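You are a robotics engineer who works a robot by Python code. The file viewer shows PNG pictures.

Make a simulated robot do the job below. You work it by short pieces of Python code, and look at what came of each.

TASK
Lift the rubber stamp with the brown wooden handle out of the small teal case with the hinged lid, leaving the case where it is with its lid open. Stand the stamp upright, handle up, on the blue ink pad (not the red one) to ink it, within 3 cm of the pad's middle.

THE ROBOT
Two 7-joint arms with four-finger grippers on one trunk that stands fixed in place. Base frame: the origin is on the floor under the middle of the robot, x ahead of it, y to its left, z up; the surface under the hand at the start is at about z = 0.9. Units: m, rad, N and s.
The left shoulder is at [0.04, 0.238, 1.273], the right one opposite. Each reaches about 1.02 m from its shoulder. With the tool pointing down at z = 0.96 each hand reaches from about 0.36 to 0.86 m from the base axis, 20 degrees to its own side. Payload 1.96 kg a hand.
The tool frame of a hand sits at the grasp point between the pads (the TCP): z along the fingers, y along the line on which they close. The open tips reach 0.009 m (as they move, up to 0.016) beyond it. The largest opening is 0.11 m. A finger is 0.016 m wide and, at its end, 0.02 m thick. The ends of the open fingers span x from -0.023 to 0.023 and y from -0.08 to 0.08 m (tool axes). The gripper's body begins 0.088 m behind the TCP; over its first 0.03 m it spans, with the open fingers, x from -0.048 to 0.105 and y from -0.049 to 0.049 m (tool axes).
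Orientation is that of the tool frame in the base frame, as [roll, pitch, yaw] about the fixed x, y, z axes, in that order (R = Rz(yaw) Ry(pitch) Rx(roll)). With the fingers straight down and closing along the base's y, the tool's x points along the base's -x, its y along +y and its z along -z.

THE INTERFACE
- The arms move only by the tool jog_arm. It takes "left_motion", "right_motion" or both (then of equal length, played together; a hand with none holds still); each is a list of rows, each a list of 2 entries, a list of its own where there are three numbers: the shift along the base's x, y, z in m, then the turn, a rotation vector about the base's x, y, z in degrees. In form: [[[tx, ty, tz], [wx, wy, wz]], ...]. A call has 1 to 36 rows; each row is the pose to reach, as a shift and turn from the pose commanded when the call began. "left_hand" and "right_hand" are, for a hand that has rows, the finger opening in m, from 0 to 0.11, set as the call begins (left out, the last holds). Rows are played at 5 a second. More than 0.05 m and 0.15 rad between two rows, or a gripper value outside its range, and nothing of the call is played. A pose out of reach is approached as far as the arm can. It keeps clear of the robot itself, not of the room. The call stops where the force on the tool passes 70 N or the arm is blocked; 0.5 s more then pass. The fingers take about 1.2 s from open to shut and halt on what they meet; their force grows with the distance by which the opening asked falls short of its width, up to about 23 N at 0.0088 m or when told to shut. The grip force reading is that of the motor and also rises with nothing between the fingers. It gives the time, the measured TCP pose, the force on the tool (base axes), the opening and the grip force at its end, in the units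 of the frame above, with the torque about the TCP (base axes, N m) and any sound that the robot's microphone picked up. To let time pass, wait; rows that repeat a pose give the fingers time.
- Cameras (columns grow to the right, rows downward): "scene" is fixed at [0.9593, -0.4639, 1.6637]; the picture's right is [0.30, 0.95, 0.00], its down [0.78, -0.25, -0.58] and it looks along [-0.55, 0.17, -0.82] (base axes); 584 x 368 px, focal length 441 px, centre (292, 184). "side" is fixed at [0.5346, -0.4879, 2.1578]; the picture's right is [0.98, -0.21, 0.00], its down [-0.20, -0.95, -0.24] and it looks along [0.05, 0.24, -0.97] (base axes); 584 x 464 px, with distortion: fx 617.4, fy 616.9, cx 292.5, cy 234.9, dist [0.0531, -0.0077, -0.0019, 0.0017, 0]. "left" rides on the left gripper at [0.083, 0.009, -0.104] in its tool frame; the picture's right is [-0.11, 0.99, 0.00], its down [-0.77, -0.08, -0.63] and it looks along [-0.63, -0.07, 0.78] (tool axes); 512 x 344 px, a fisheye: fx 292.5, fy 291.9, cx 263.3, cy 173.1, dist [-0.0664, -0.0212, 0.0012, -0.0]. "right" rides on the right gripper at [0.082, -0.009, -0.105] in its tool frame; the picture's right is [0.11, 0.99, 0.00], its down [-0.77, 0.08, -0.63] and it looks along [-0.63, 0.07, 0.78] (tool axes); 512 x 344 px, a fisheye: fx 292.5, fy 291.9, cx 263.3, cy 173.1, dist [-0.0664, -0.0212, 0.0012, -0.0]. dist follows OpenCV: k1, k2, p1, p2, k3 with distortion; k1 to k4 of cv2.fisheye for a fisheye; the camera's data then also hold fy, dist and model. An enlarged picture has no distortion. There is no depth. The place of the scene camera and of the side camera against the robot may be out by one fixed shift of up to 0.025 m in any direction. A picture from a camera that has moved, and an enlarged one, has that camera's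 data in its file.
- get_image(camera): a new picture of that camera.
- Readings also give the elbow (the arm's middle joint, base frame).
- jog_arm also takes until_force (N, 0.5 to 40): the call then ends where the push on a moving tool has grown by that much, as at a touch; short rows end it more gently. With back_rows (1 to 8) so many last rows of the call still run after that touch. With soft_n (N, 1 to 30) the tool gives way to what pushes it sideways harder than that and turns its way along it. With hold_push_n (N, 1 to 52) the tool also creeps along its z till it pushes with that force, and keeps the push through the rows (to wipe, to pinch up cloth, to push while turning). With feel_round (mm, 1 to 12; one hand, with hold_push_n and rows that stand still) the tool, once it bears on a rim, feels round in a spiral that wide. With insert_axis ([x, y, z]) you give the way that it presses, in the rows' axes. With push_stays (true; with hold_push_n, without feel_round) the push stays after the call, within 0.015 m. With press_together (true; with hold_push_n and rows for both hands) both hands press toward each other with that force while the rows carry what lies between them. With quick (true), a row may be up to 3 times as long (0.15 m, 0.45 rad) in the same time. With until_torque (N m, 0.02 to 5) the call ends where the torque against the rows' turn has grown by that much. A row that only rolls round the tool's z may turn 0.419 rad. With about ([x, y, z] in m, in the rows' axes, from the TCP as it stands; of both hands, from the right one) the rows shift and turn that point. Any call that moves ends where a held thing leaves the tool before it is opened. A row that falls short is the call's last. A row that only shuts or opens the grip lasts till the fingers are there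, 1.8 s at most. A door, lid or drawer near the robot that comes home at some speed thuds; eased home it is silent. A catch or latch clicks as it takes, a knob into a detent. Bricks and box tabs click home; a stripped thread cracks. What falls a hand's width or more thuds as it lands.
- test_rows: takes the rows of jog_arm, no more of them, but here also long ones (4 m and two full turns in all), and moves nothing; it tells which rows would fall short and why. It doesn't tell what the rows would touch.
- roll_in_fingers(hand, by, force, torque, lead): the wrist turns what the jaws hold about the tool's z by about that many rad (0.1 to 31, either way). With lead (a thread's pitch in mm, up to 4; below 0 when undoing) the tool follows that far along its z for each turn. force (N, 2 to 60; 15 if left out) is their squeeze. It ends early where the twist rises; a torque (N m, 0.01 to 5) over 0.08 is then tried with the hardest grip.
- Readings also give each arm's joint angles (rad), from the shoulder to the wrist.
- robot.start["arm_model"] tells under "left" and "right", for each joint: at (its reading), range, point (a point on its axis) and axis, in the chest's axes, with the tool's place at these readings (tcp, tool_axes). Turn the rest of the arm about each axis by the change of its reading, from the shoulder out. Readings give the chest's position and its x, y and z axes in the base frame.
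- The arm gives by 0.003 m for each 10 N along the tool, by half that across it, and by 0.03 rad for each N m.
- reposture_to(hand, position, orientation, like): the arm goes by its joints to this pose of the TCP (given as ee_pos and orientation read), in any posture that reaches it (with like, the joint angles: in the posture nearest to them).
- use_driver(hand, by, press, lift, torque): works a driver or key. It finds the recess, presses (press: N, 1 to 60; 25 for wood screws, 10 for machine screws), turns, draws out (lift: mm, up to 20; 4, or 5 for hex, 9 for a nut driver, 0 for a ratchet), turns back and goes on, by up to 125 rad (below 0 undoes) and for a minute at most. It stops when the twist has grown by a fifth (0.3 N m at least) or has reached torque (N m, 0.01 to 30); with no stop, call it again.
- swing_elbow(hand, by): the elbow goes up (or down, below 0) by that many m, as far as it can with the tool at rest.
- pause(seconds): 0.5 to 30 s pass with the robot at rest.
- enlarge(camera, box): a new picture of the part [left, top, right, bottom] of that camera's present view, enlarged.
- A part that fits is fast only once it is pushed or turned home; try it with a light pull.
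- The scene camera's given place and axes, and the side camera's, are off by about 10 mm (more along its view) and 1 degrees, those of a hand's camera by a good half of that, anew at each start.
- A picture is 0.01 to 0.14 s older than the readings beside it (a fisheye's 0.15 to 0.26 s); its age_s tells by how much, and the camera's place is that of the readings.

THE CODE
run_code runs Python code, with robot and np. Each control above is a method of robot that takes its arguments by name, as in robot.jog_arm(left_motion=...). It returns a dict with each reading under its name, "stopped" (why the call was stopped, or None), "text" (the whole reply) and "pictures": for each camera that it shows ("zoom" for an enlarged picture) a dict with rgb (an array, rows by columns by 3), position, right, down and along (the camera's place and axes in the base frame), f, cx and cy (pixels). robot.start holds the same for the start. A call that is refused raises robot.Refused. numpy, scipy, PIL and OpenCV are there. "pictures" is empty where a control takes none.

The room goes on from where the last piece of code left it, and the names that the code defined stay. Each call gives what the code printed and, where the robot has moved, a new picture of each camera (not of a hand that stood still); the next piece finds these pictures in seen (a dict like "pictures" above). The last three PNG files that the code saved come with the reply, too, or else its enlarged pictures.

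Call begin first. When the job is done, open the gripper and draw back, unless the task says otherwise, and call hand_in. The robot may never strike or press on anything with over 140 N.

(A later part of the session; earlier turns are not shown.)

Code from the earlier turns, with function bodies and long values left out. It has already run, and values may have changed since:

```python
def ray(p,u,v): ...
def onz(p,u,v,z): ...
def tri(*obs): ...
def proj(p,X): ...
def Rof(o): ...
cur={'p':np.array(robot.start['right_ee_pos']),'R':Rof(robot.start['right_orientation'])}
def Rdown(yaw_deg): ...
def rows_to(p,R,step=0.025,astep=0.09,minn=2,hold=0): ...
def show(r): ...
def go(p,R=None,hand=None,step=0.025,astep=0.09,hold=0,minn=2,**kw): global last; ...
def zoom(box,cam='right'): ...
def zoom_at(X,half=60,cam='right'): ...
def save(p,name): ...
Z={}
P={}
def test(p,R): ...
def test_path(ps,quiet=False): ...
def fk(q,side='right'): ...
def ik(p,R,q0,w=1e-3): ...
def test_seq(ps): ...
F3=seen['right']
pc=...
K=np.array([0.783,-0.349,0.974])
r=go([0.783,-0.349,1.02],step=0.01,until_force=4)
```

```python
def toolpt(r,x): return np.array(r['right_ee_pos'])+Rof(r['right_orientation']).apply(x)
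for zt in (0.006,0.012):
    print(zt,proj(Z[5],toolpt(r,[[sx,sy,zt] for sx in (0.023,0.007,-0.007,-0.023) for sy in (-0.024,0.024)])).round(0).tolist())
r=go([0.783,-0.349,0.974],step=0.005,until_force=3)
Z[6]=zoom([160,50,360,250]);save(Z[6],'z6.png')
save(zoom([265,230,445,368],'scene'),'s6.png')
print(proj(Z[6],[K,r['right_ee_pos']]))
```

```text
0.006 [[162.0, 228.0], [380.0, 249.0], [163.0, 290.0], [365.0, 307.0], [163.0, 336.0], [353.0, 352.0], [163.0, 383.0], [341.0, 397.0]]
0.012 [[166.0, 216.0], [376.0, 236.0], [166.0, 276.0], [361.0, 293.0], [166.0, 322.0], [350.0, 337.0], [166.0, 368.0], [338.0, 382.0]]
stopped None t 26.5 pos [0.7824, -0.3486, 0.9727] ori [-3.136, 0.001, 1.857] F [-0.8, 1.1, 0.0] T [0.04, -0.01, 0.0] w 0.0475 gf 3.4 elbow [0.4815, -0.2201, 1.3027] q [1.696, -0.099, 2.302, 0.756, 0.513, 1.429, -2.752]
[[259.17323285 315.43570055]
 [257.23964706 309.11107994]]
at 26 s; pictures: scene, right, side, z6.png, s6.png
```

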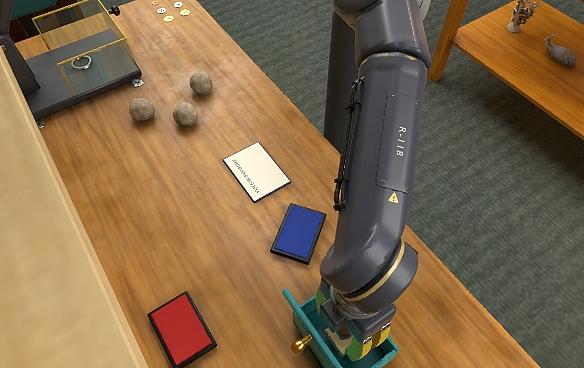

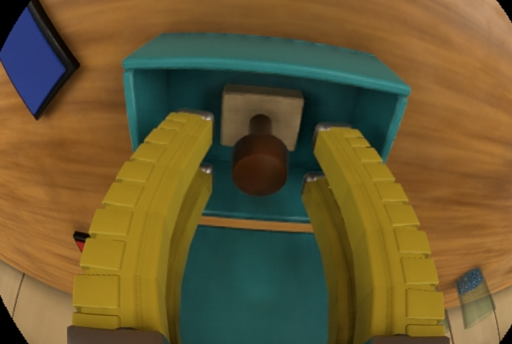

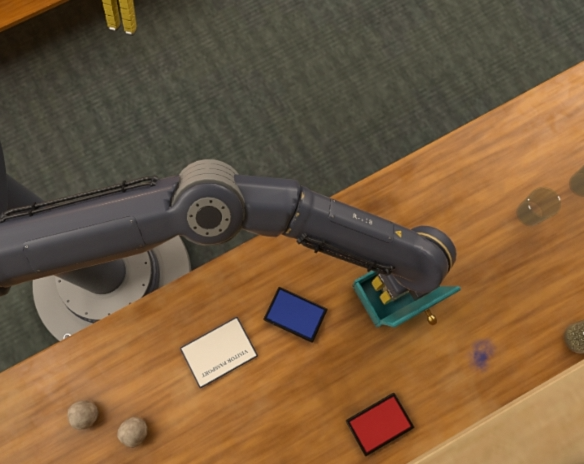

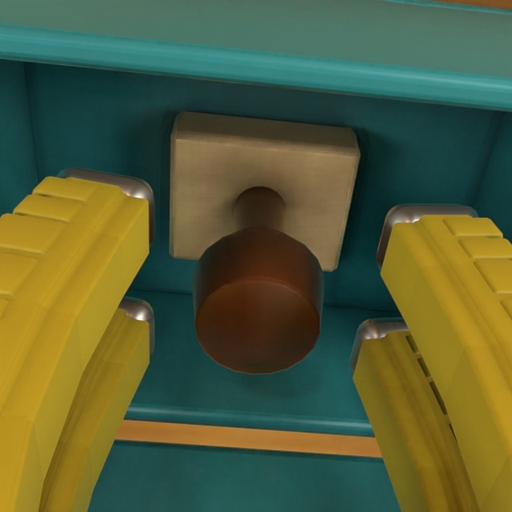

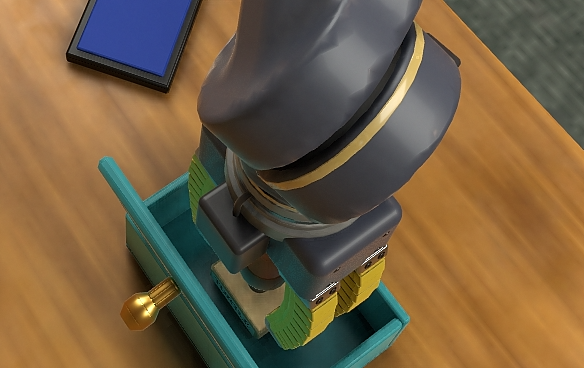

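```python
print(proj(Z[6],[[0.783,-0.349,z] for z in (0.935,0.95,0.96,0.97,0.985)]).round(0).tolist())
for zt in (0.006,0.012):
    print(zt,proj(Z[6],toolpt(r,[[sx,sy,zt] for sx in (0.023,0.007,-0.007,-0.023) for sy in (-0.024,0.024)])).round(0).tolist())
print('neck',tri((Z[1],298,176),(Z[2],360,296),(Z[3],255,259),(Z[5],261,183),(Z[6],260,208)))
print('base', tri((Z[3],200,297),(Z[2],329,250),(Z[5],196,221),(Z[6],170,256)), tri((Z[3],204,211),(Z[2],392,254),(Z[5],198,126),(Z[6],172,134)),tri((Z[3],315,223),(Z[2],393,334),(Z[1],334,205),(Z[5],333,139),(Z[6],360,153)),tri((Z[3],305,307),(Z[5],319,232),(Z[6],337,270)))
print('top',tri((Z[1],287,243),(Z[2],346,331),(Z[3],254,308),(Z[5],260,252),(Z[6],257,326)))
```

```text
[[261.0, 217.0], [260.0, 250.0], [260.0, 275.0], [259.0, 303.0], [259.0, 352.0]]
0.006 [[141.0, 181.0], [395.0, 205.0], [142.0, 253.0], [377.0, 274.0], [142.0, 308.0], [363.0, 326.0], [143.0, 363.0], [350.0, 379.0]]
0.012 [[145.0, 167.0], [390.0, 190.0], [146.0, 238.0], [373.0, 258.0], [146.0, 292.0], [360.0, 309.0], [147.0, 346.0], [347.0, 361.0]]
neck (array([ 0.7827, -0.3486,  0.9357]), [0.0009, 0.0024, 0.0005, 0.0006, 0.0021])
base (array([ 0.7665, -0.3739,  0.9296]), [0.0013, 0.0007, 0.0005, 0.0013]) (array([ 0.7561, -0.3398,  0.93  ]), [0.0006, 0.0002, 0.0005, 0.0007]) (array([ 0.7989, -0.3253,  0.9347]), [0.0008, 0.0016, 0.0009, 0.0004, 0.0012]) (array([ 0.8139, -0.3654,  0.919 ]), [0.0002, 0.0004, 0.0002])
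top (array([ 0.7829, -0.3486,  0.9824]), [0.001, 0.002, 0.0017, 0.0006, 0.003])
at 26 s; pictures: none, as the robot has not moved
```

```python
r=go([0.7828,-0.3484,0.972],hand=0.033,hold=4)
r=go(cur['p'],hand=0.016,hold=7)
Z[7]=zoom([160,50,360,250]);save(Z[7],'z7.png')
save(zoom([265,230,445,368],'scene'),'s7.png')
```

```text
stopped None t 27.7 pos [0.7817, -0.3486, 0.9726] ori [-3.136, 0.001, 1.857] F [-0.6, -0.4, -0.1] T [0.01, -0.03, 0.01] w 0.0343 gf 3.5 elbow [0.4834, -0.2211, 1.3044] q [1.696, -0.101, 2.304, 0.764, 0.517, 1.422, -2.754]
stopped None t 30.1 pos [0.7817, -0.3486, 0.9726] ori [-3.136, 0.001, 1.857] F [0.9, 0.1, 0.2] T [0.0, 0.0, 0.0] w 0.0178 gf 4.5 elbow [0.4834, -0.2211, 1.3044] q [1.696, -0.101, 2.304, 0.764, 0.517, 1.422, -2.754]
at 30 s; pictures: scene, right, side, z7.png, s7.png
```

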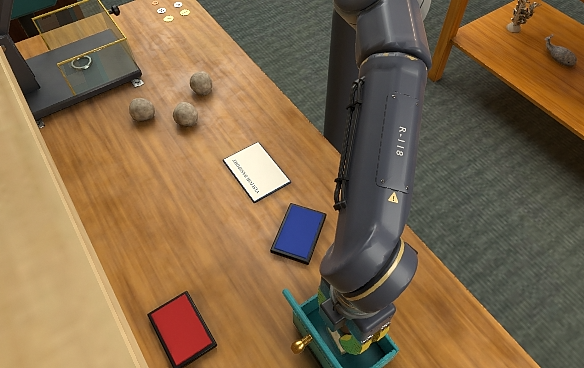

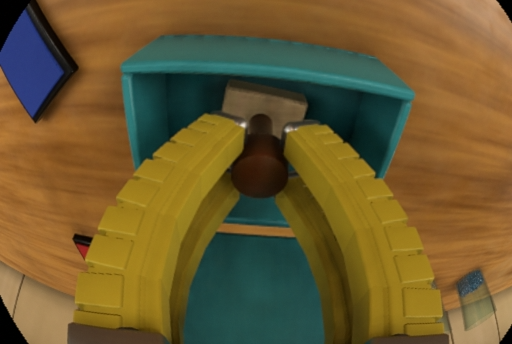

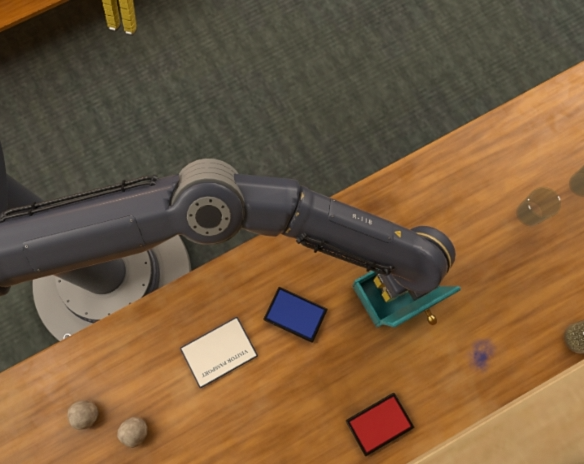

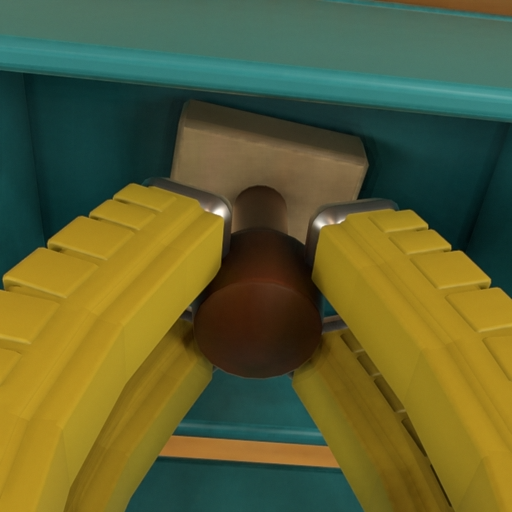

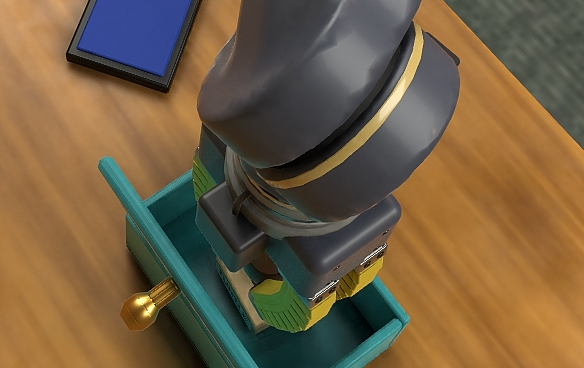

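```python
r=go(cur['p'],hand=0.008,hold=6)
Z[8]=zoom([160,50,360,250]);save(Z[8],'z8.png')
```

```text
stopped None t 32.3 pos [0.7817, -0.3486, 0.9727] ori [-3.136, 0.001, 1.857] F [-0.1, 0.0, -1.0] T [0.02, -0.01, 0.0] w 0.0137 gf 13.4 elbow [0.4834, -0.2211, 1.3044] q [1.696, -0.101, 2.304, 0.764, 0.517, 1.422, -2.754]
at 32 s; pictures: scene, right, side, z8.png
```

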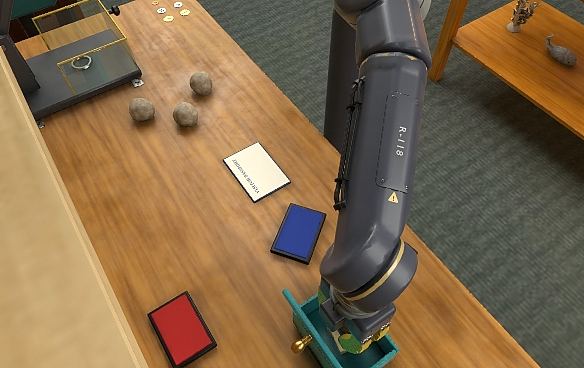

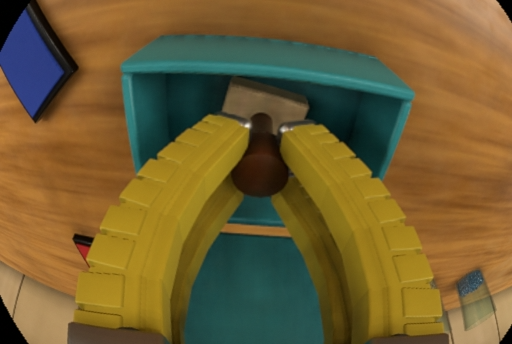

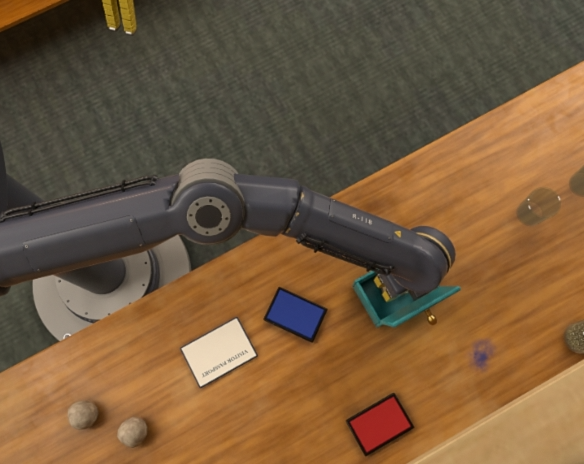

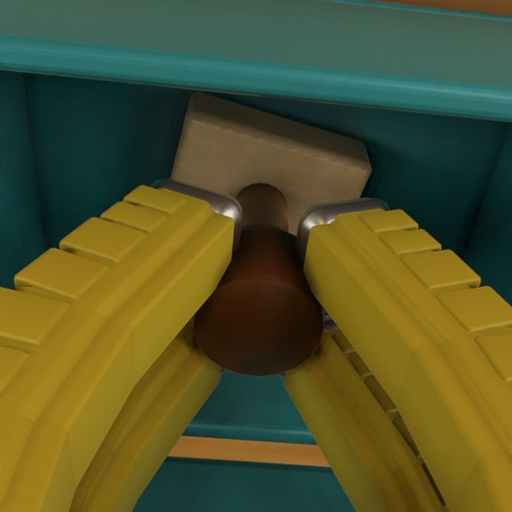

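```python
r=go([0.7826,-0.3480,0.995],step=0.004,until_force=6)
Z[9]=zoom([160,50,360,250]);save(Z[9],'z9.png')
save(zoom([265,230,445,368],'scene'),'s9.png')
```

```text
stopped None t 34.0 pos [0.7841, -0.3492, 0.9955] ori [-3.136, 0.001, 1.859] F [-0.1, -0.2, -0.5] T [0.0, 0.01, 0.0] w 0.0137 gf 12.8 elbow [0.4838, -0.2144, 1.3197] q [1.73, -0.108, 2.299, 0.778, 0.499, 1.454, -2.768]
at 34 s; pictures: scene, right, side, z9.png, s9.png
```

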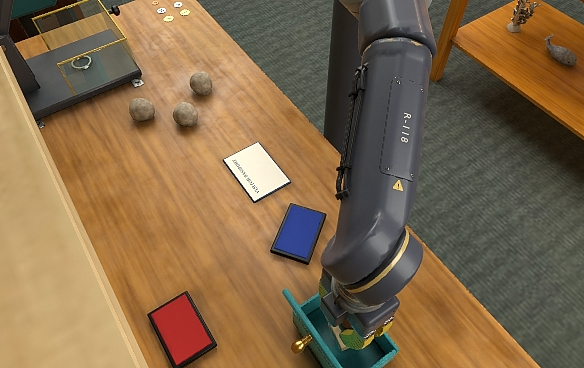

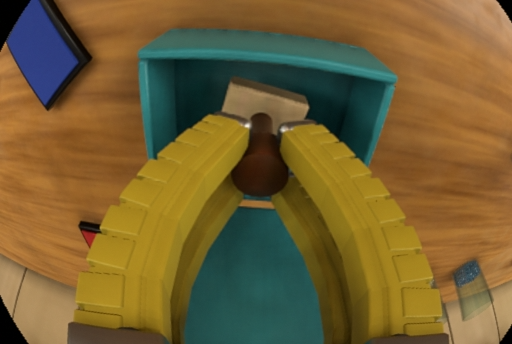

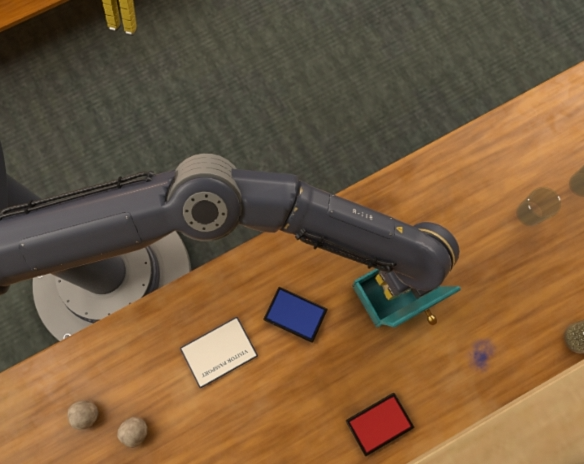

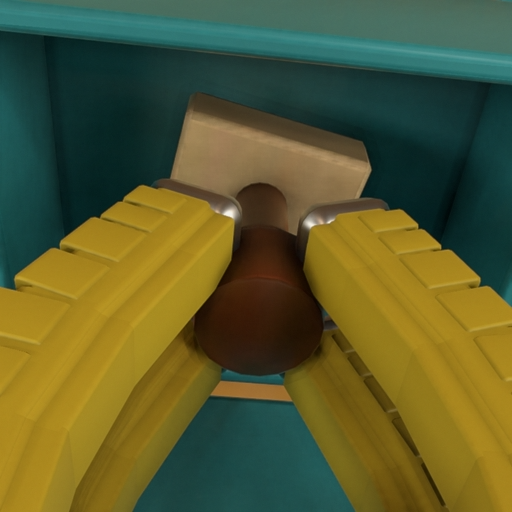

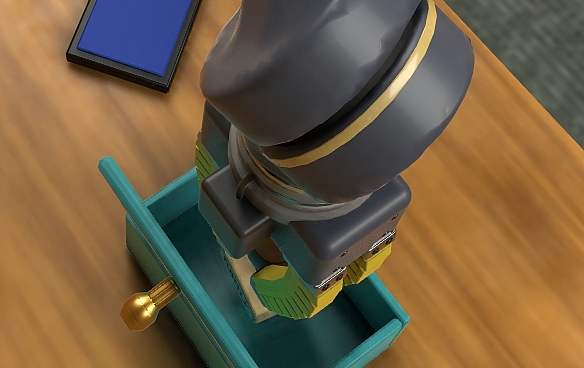

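```python
print(test_path([([0.781,-0.343,1.09],Rdown(286.5)),([0.68,-0.345,1.09],Rdown(275)),([0.582,-0.357,1.07],Rdown(246)),([0.582,-0.357,1.02],Rdown(246)),([0.582,-0.357,0.97],Rdown(246))]))
r=go([0.781,-0.344,1.09],step=0.01,until_force=6)
if not r['stopped']:
    r=go([0.68,-0.345,1.09],Rdown(275),step=0.015)
    r=go([0.582,-0.357,1.06],Rdown(246),step=0.015,astep=0.06,hold=1)
Z[10]=zoom([160,10,360,210]);save(Z[10],'z10.png')
save(zoom([230,130,400,280],'scene'),'s10.png')
```

```text
every row is in reach
stopped None t 38.3 pos [0.7817, -0.3439, 1.0896] ori [-3.136, 0.001, 1.857] F [0.7, 0.7, -0.8] T [0.01, 0.01, 0.03] w 0.0137 gf 13.0 elbow [0.4682, -0.2067, 1.3781] q [1.855, -0.124, 2.271, 0.794, 0.41, 1.604, -2.82]
stopped None t 40.2 pos [0.68, -0.3454, 1.09] ori [-3.141, 0.002, 1.658] F [0.0, 0.7, -1.1] T [-0.02, 0.0, 0.0] w 0.0137 gf 12.5 elbow [0.4384, -0.132, 1.44] q [2.018, -0.297, 2.278, 1.381, 0.606, 1.368, -2.848]
stopped None t 42.5 pos [0.5819, -0.3582, 1.0596] ori [-3.14, 0.001, 1.152] F [0.6, -0.1, 0.1] T [-0.03, 0.01, -0.05] w 0.0132 gf 13.0 elbow [0.4215, -0.1024, 1.4537] q [2.059, -0.374, 2.267, 1.765, 0.82, 1.216, -2.597]
at 43 s; pictures: scene, right, side, z10.png, s10.png
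```

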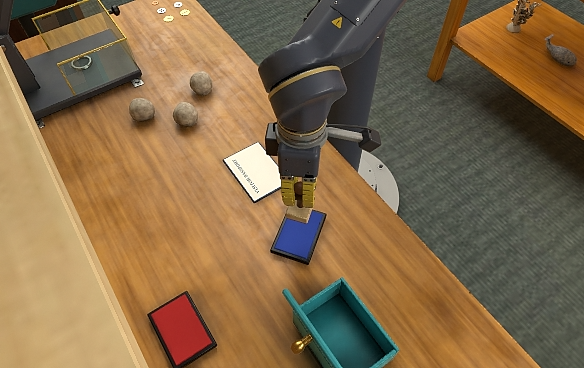

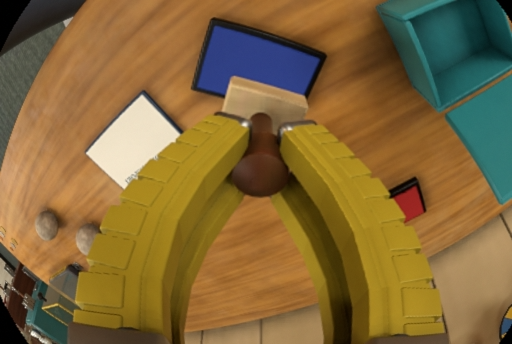

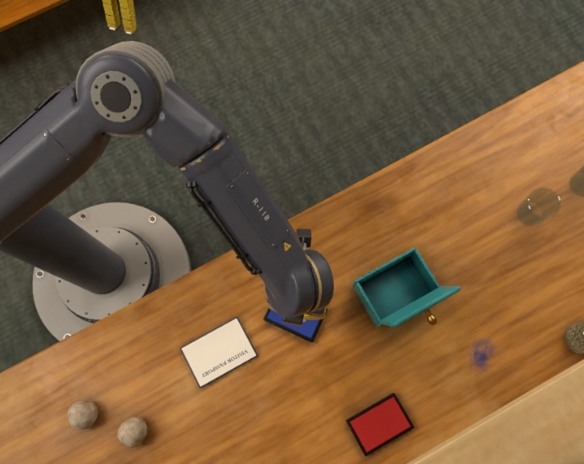

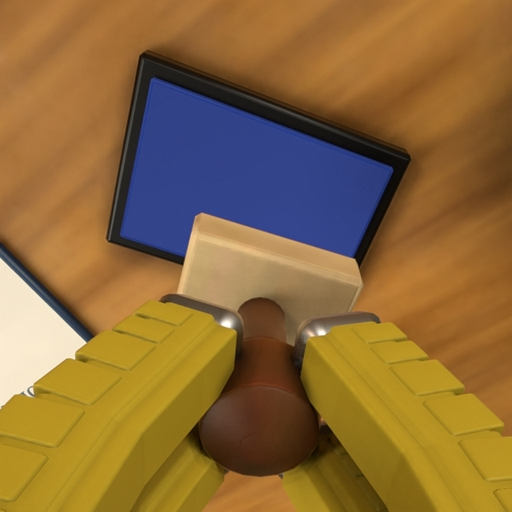

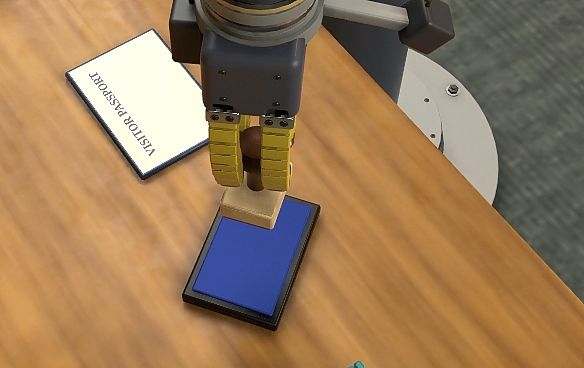

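```python
print(tri((P[1],433,289),(P[2],112,291),(Z[10],153,77)),tri((P[1],197,431),(P[2],349,147),(Z[10],394,168)),tri((P[1],341,109),(P[2],212,408),(Z[10],119,236)))
for z in (0.915,0.92):
    print(z,(onz(Z[10],394,168,z)+onz(Z[10],119,236,z))/2)
r=go([0.582,-0.358,1.005],step=0.01,until_force=3)
Z[11]=zoom([160,10,360,210]);save(Z[11],'z11.png')
save(zoom([250,170,350,270],'scene'),'s11.png')
```

```text
(array([ 0.5608, -0.3049,  0.9236]), [0.0017, 0.0038, 0.0023]) (array([ 0.6369, -0.361 ,  0.9195]), [0.002, 0.003, 0.0029]) (array([ 0.5239, -0.3537,  0.9215]), [0.0017, 0.0045, 0.0033])
0.915 [ 0.57706621 -0.35731401  0.915     ]
0.92 [ 0.57771276 -0.35572017  0.92      ]
stopped None t 45.2 pos [0.5815, -0.358, 1.0051] ori [-3.14, 0.001, 1.152] F [0.3, 0.2, -1.4] T [0.01, -0.02, 0.0] w 0.0132 gf 12.6 elbow [0.438, -0.1039, 1.4224] q [1.972, -0.36, 2.293, 1.759, 0.932, 1.14, -2.618]
at 45 s; pictures: scene, right, side, z11.png, s11.png
```

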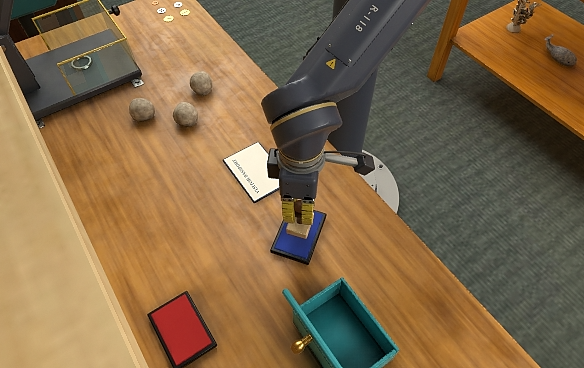

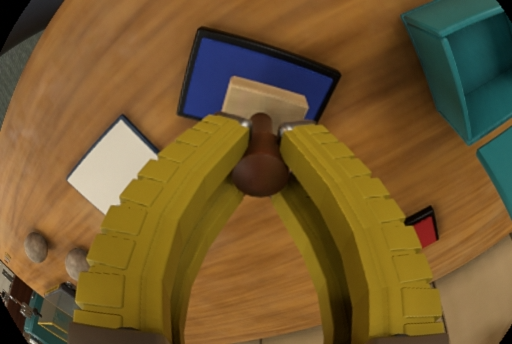

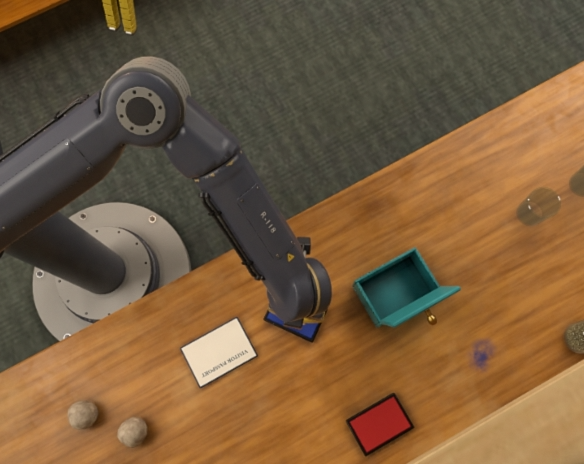

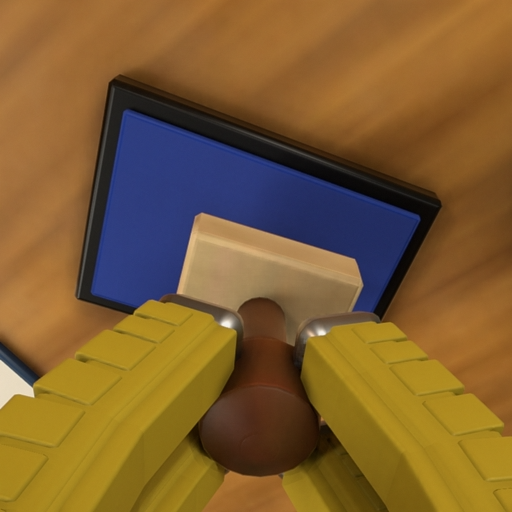

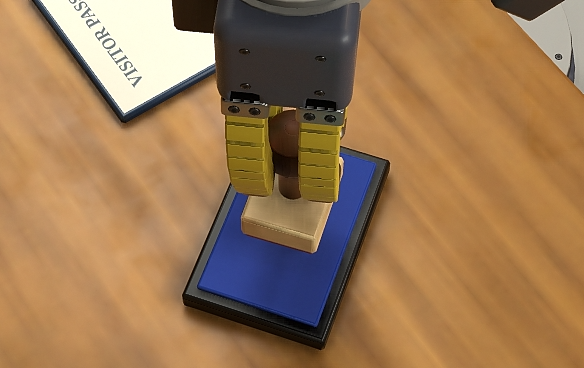

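```python
print((onz(Z[11],422,216,0.918)+onz(Z[11],90,293,0.918))/2)
r=go([0.580,-0.357,1.0])
r=go([0.580,-0.357,0.972],step=0.001,until_force=3.5)
Z[12]=zoom([160,10,360,210]);save(Z[12],'z12.png')
save(zoom([250,170,350,270],'scene'),'s12.png')
```

```text
[ 0.57804529 -0.35681491  0.918     ]
stopped None t 46.1 pos [0.5797, -0.3586, 1.0021] ori [-3.14, 0.001, 1.152] F [0.7, 0.5, -0.1] T [0.0, 0.01, -0.05] w 0.0132 gf 12.8 elbow [0.4391, -0.1061, 1.4153] q [1.969, -0.36, 2.297, 1.766, 0.946, 1.131, -2.623]
t: 51.4
left_ee_pos: [0.4167, 0.2257, 1.1935]
left_orientation: [-3.141, 0.002, 2.661]
left_wrist_force: [-0.5, -0.5, 0.5]
left_torque: [0.02, 0.0, 0.02]
left_grip_width: 0.11
left_gripper_force: 0.0
left_joint angles: [2.098, 0.867, -1.763, 2.262, -1.759, 1.848, -2.854]
left_elbow: [0.3121, 0.5547, 1.4241]
right_ee_pos: [0.5816, -0.3579, 0.9818]
right_orientation: [-3.14, 0.001, 1.152]
right_wrist_force: [0.4, 0.4, 0.5]
right_torque: [0.02, 0.01, 0.01]
right_grip_width: 0.0134
right_gripper_force: 12.9
right_joint angles: [1.934, -0.354, 2.306, 1.759, 0.986, 1.105, -2.63]
right_elbow: [0.443, -0.1068, 1.4045]
right joints allow a turn about the tool's z of: [5.585, -0.524]
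chest position: [-0.0007, -0.0, 1.2736]
chest axes: [[1.0, 0.0, 0.0], [0.0, 1.0, 0.0], [0.0, 0.0, 1.0]]
stopped in row 24 (right hand): the force on the tool changed by as much as was asked; the commanded pose now lies on the row's line, as far along as the tool got
stopped stopped in row 24 (right hand): the force on the tool changed by as much as was asked; the commanded pose now lies on the row's line, as far along as the tool got t 51.4 pos [0.5816, -0.3579, 0.9818] ori [-3.14, 0.001, 1.152] F [0.4, 0.4, 0.5] T [0.02, 0.01, 0.01] w 0.0134 gf 12.9 elbow [0.443, -0.1068, 1.4045] q [1.934, -0.354, 2.306, 1.759, 0.986, 1.105, -2.63]
at 51 s; pictures: scene, right, side, z12.png, s12.png
```

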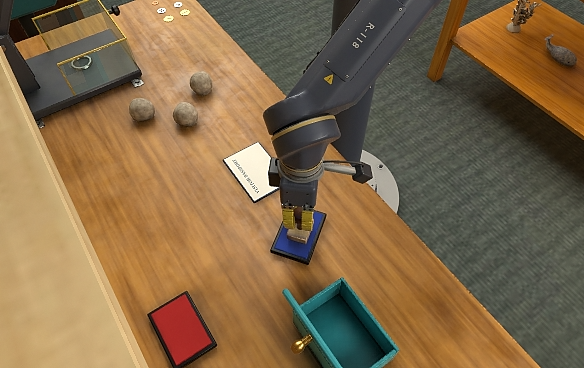

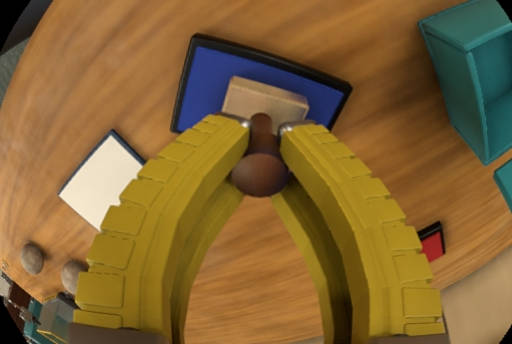

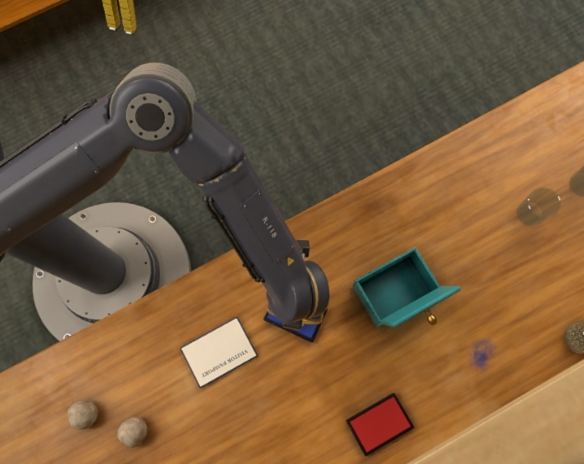

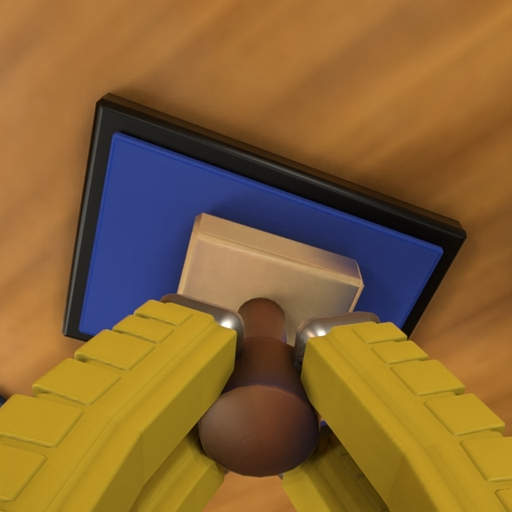

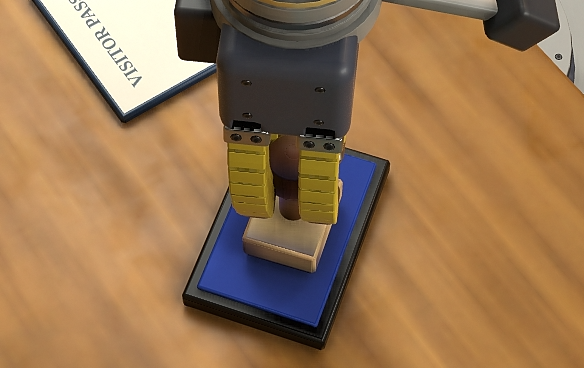

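```python
show(robot.pause(seconds=1.0))
r=robot.jog_arm(right_motion=[[[0,0,-0.0005],[0,0,0]]]+[[[0,0,-0.001],[0,0,0]]]*5);show(r)
show(robot.pause(seconds=1.0))
```

```text
stopped None t 52.4 pos [0.5816, -0.3579, 0.9818] ori [-3.14, 0.001, 1.152] F [0.2, -0.6, 0.6] T [0.0, -0.04, -0.02] w 0.0134 gf 13.2 elbow [0.443, -0.1068, 1.4045] q [1.934, -0.354, 2.306, 1.759, 0.984, 1.105, -2.63]
stopped None t 53.6 pos [0.5816, -0.3579, 0.9817] ori [-3.14, 0.001, 1.152] F [0.3, 0.7, 2.4] T [-0.02, -0.02, 0.01] w 0.0134 gf 13.3 elbow [0.443, -0.1068, 1.4045] q [1.934, -0.354, 2.306, 1.758, 0.986, 1.105, -2.63]
stopped None t 54.6 pos [0.5816, -0.3579, 0.9817] ori [-3.14, 0.001, 1.152] F [0.3, -0.3, 2.6] T [0.01, -0.02, 0.02] w 0.0134 gf 13.7 elbow [0.443, -0.1068, 1.4045] q [1.934, -0.354, 2.306, 1.758, 0.986, 1.105, -2.63]
at 55 s; pictures: scene, side
```

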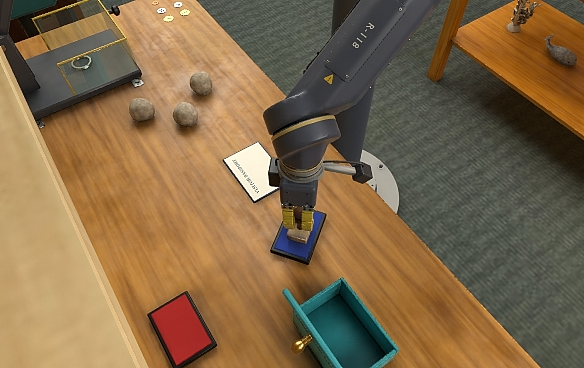

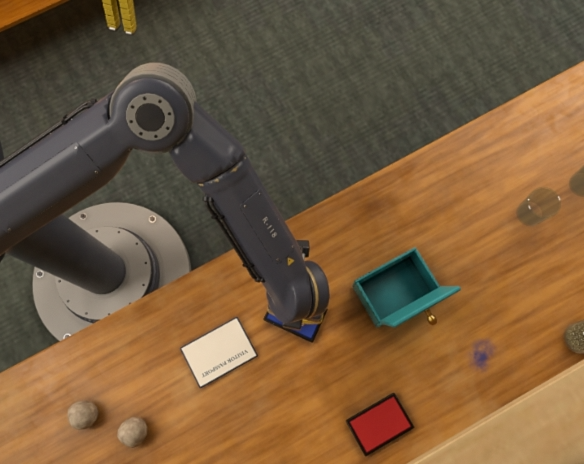

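```python
r=robot.jog_arm(right_motion=[[[0,0,0.0005],[0,0,0]]]*2);show(r)
still=[[[0,0,0],[0,0,0]]]
for w in (0.016,0.028,0.07):
    r=robot.jog_arm(right_motion=still*5,right_hand=w);show(r)
cur['p']=np.array(r['right_ee_pos']);cur['R']=Rof(r['right_orientation'])
Z[13]=zoom([160,10,360,210]);save(Z[13],'z13.png')
```

```text
stopped None t 55.1 pos [0.5816, -0.3579, 0.9818] ori [-3.14, 0.001, 1.152] F [0.1, -0.3, 0.3] T [0.0, -0.03, -0.01] w 0.0134 gf 13.5 elbow [0.443, -0.1068, 1.4045] q [1.934, -0.354, 2.306, 1.758, 0.984, 1.107, -2.63]
stopped None t 56.3 pos [0.5813, -0.359, 0.9797] ori [-3.14, 0.001, 1.152] F [0.7, 0.7, 0.0] T [0.0, -0.03, -0.01] w 0.018 gf 4.7 elbow [0.4438, -0.1109, 1.4034] q [1.932, -0.354, 2.306, 1.758, 0.986, 1.105, -2.63]
stopped None t 57.7 pos [0.5813, -0.3591, 0.9798] ori [-3.14, 0.001, 1.152] F [-0.5, -0.5, -0.5] T [-0.03, 0.01, -0.01] w 0.0296 gf 3.9 elbow [0.4438, -0.1109, 1.4034] q [1.932, -0.354, 2.306, 1.758, 0.986, 1.105, -2.63]
stopped None t 59.5 pos [0.5813, -0.359, 0.9801] ori [-3.14, 0.001, 1.152] F [-0.2, 0.3, -0.7] T [-0.02, 0.01, 0.01] w 0.0708 gf 2.4 elbow [0.4438, -0.1109, 1.4034] q [1.934, -0.354, 2.306, 1.758, 0.986, 1.105, -2.63]
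at 60 s; pictures: scene, right, side, z13.png
```

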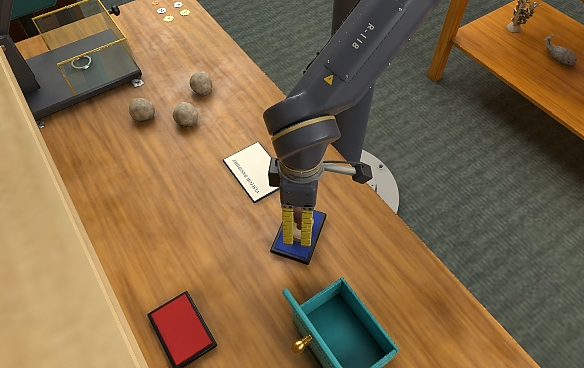

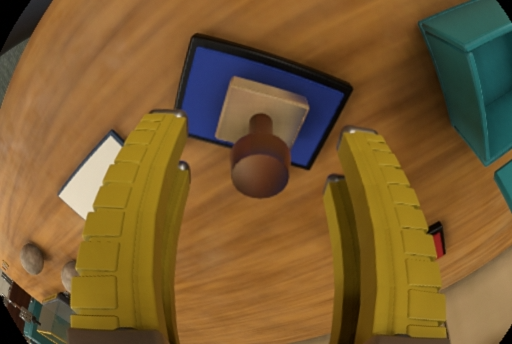

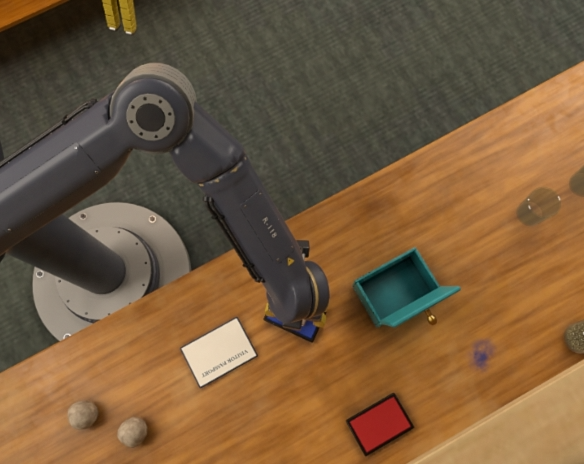

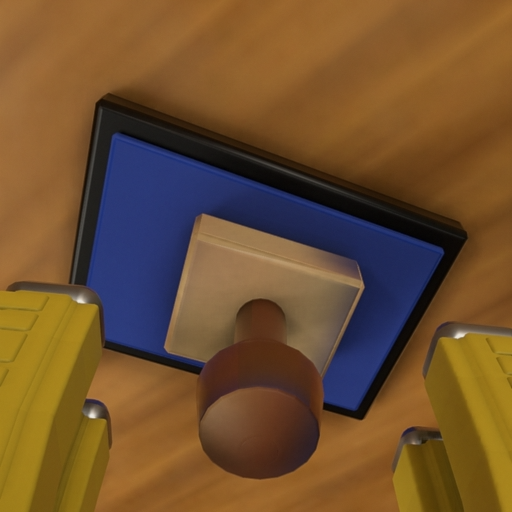

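```python
r=go([cur['p'][0],cur['p'][1],1.10],step=0.012)
Z[14]=zoom_at([0.58,-0.357,0.935],60)
r=go([0.50,-0.45,1.18],Rdown(200),hand=0.11,step=0.02,hold=2)
show(robot.pause(seconds=2))
save(Z[14],'z14.png')
E1=zoom([255,180,415,368],'scene');save(E1,'e1.png')
E2=zoom([250,230,480,360],'side');save(E2,'e2.png')
```

```text
stopped None t 62.1 pos [0.581, -0.3584, 1.1001] ori [-3.14, 0.001, 1.152] F [0.3, 0.7, 0.1] T [0.0, 0.01, -0.01] w 0.0708 gf 2.1 elbow [0.4087, -0.1021, 1.4808] q [2.136, -0.37, 2.274, 1.761, 0.73, 1.253, -2.567]
stopped None t 64.4 pos [0.4989, -0.4474, 1.1802] ori [3.141, -0.005, 0.349] F [-0.5, 0.3, 0.8] T [0.01, -0.02, 0.01] w 0.1094 gf 0.0 elbow [0.4023, -0.1335, 1.5093] q [2.185, -0.305, 1.998, 1.887, 0.641, 1.447, -2.126]
stopped None t 66.4 pos [0.499, -0.4474, 1.18] ori [3.141, -0.003, 0.351] F [0.4, -0.2, -0.2] T [0.02, 0.04, -0.02] w 0.1094 gf 0.1 elbow [0.4023, -0.1335, 1.5093] q [2.183, -0.307, 1.998, 1.885, 0.641, 1.447, -2.126]
at 66 s; pictures: scene, right, side, z14.png, e1.png, e2.png
```

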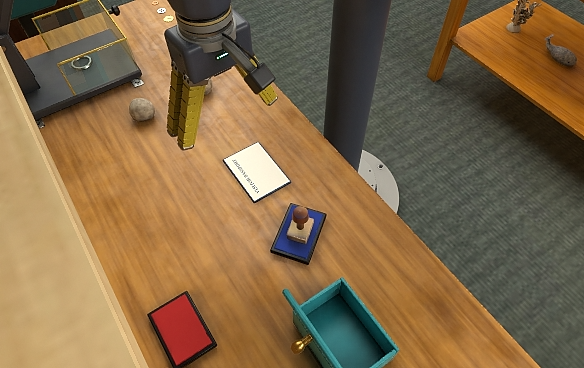

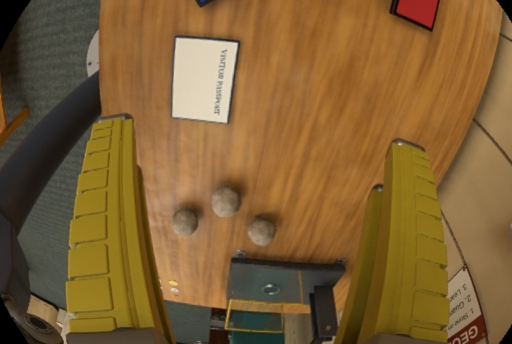

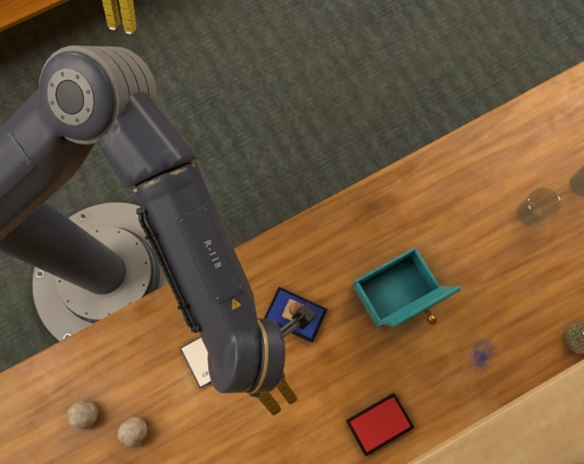

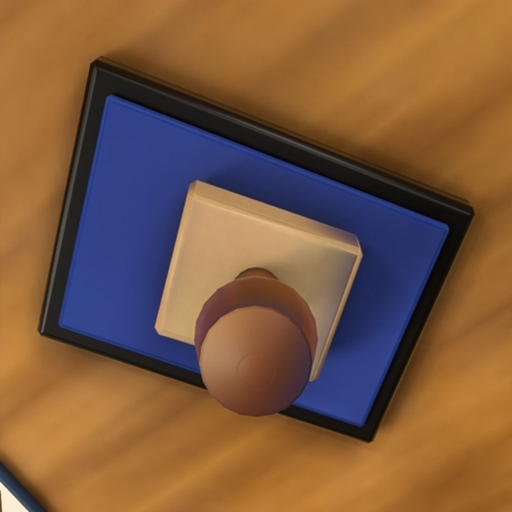

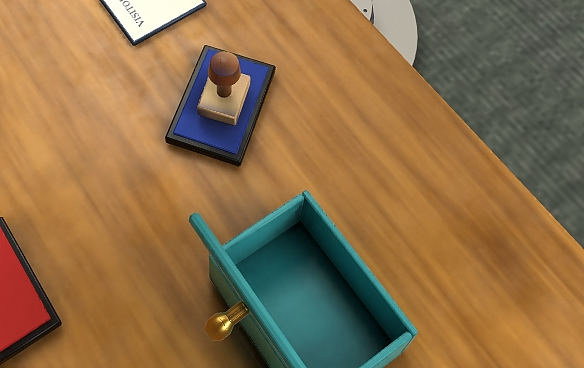

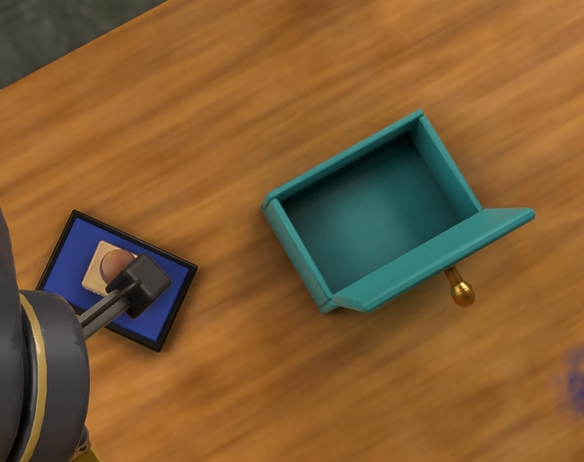

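```python
pad=np.mean([onz(Z[14],*q,0.919) for q in [(107,95),(450,225),(364,427),(58,325)]],0)
st=(onz(Z[14],362,254,0.939)+onz(Z[14],156,331,0.939))/2
print(pad,st,np.linalg.norm((pad-st)[:2]))
```

```text
[ 0.57720309 -0.356827    0.919     ] [ 0.58004507 -0.35581892  0.939     ] 0.0030154665898547124
at 66 s; pictures: none, as the robot has not moved
```

Request:
hand_in()

```text
Handed in.
```

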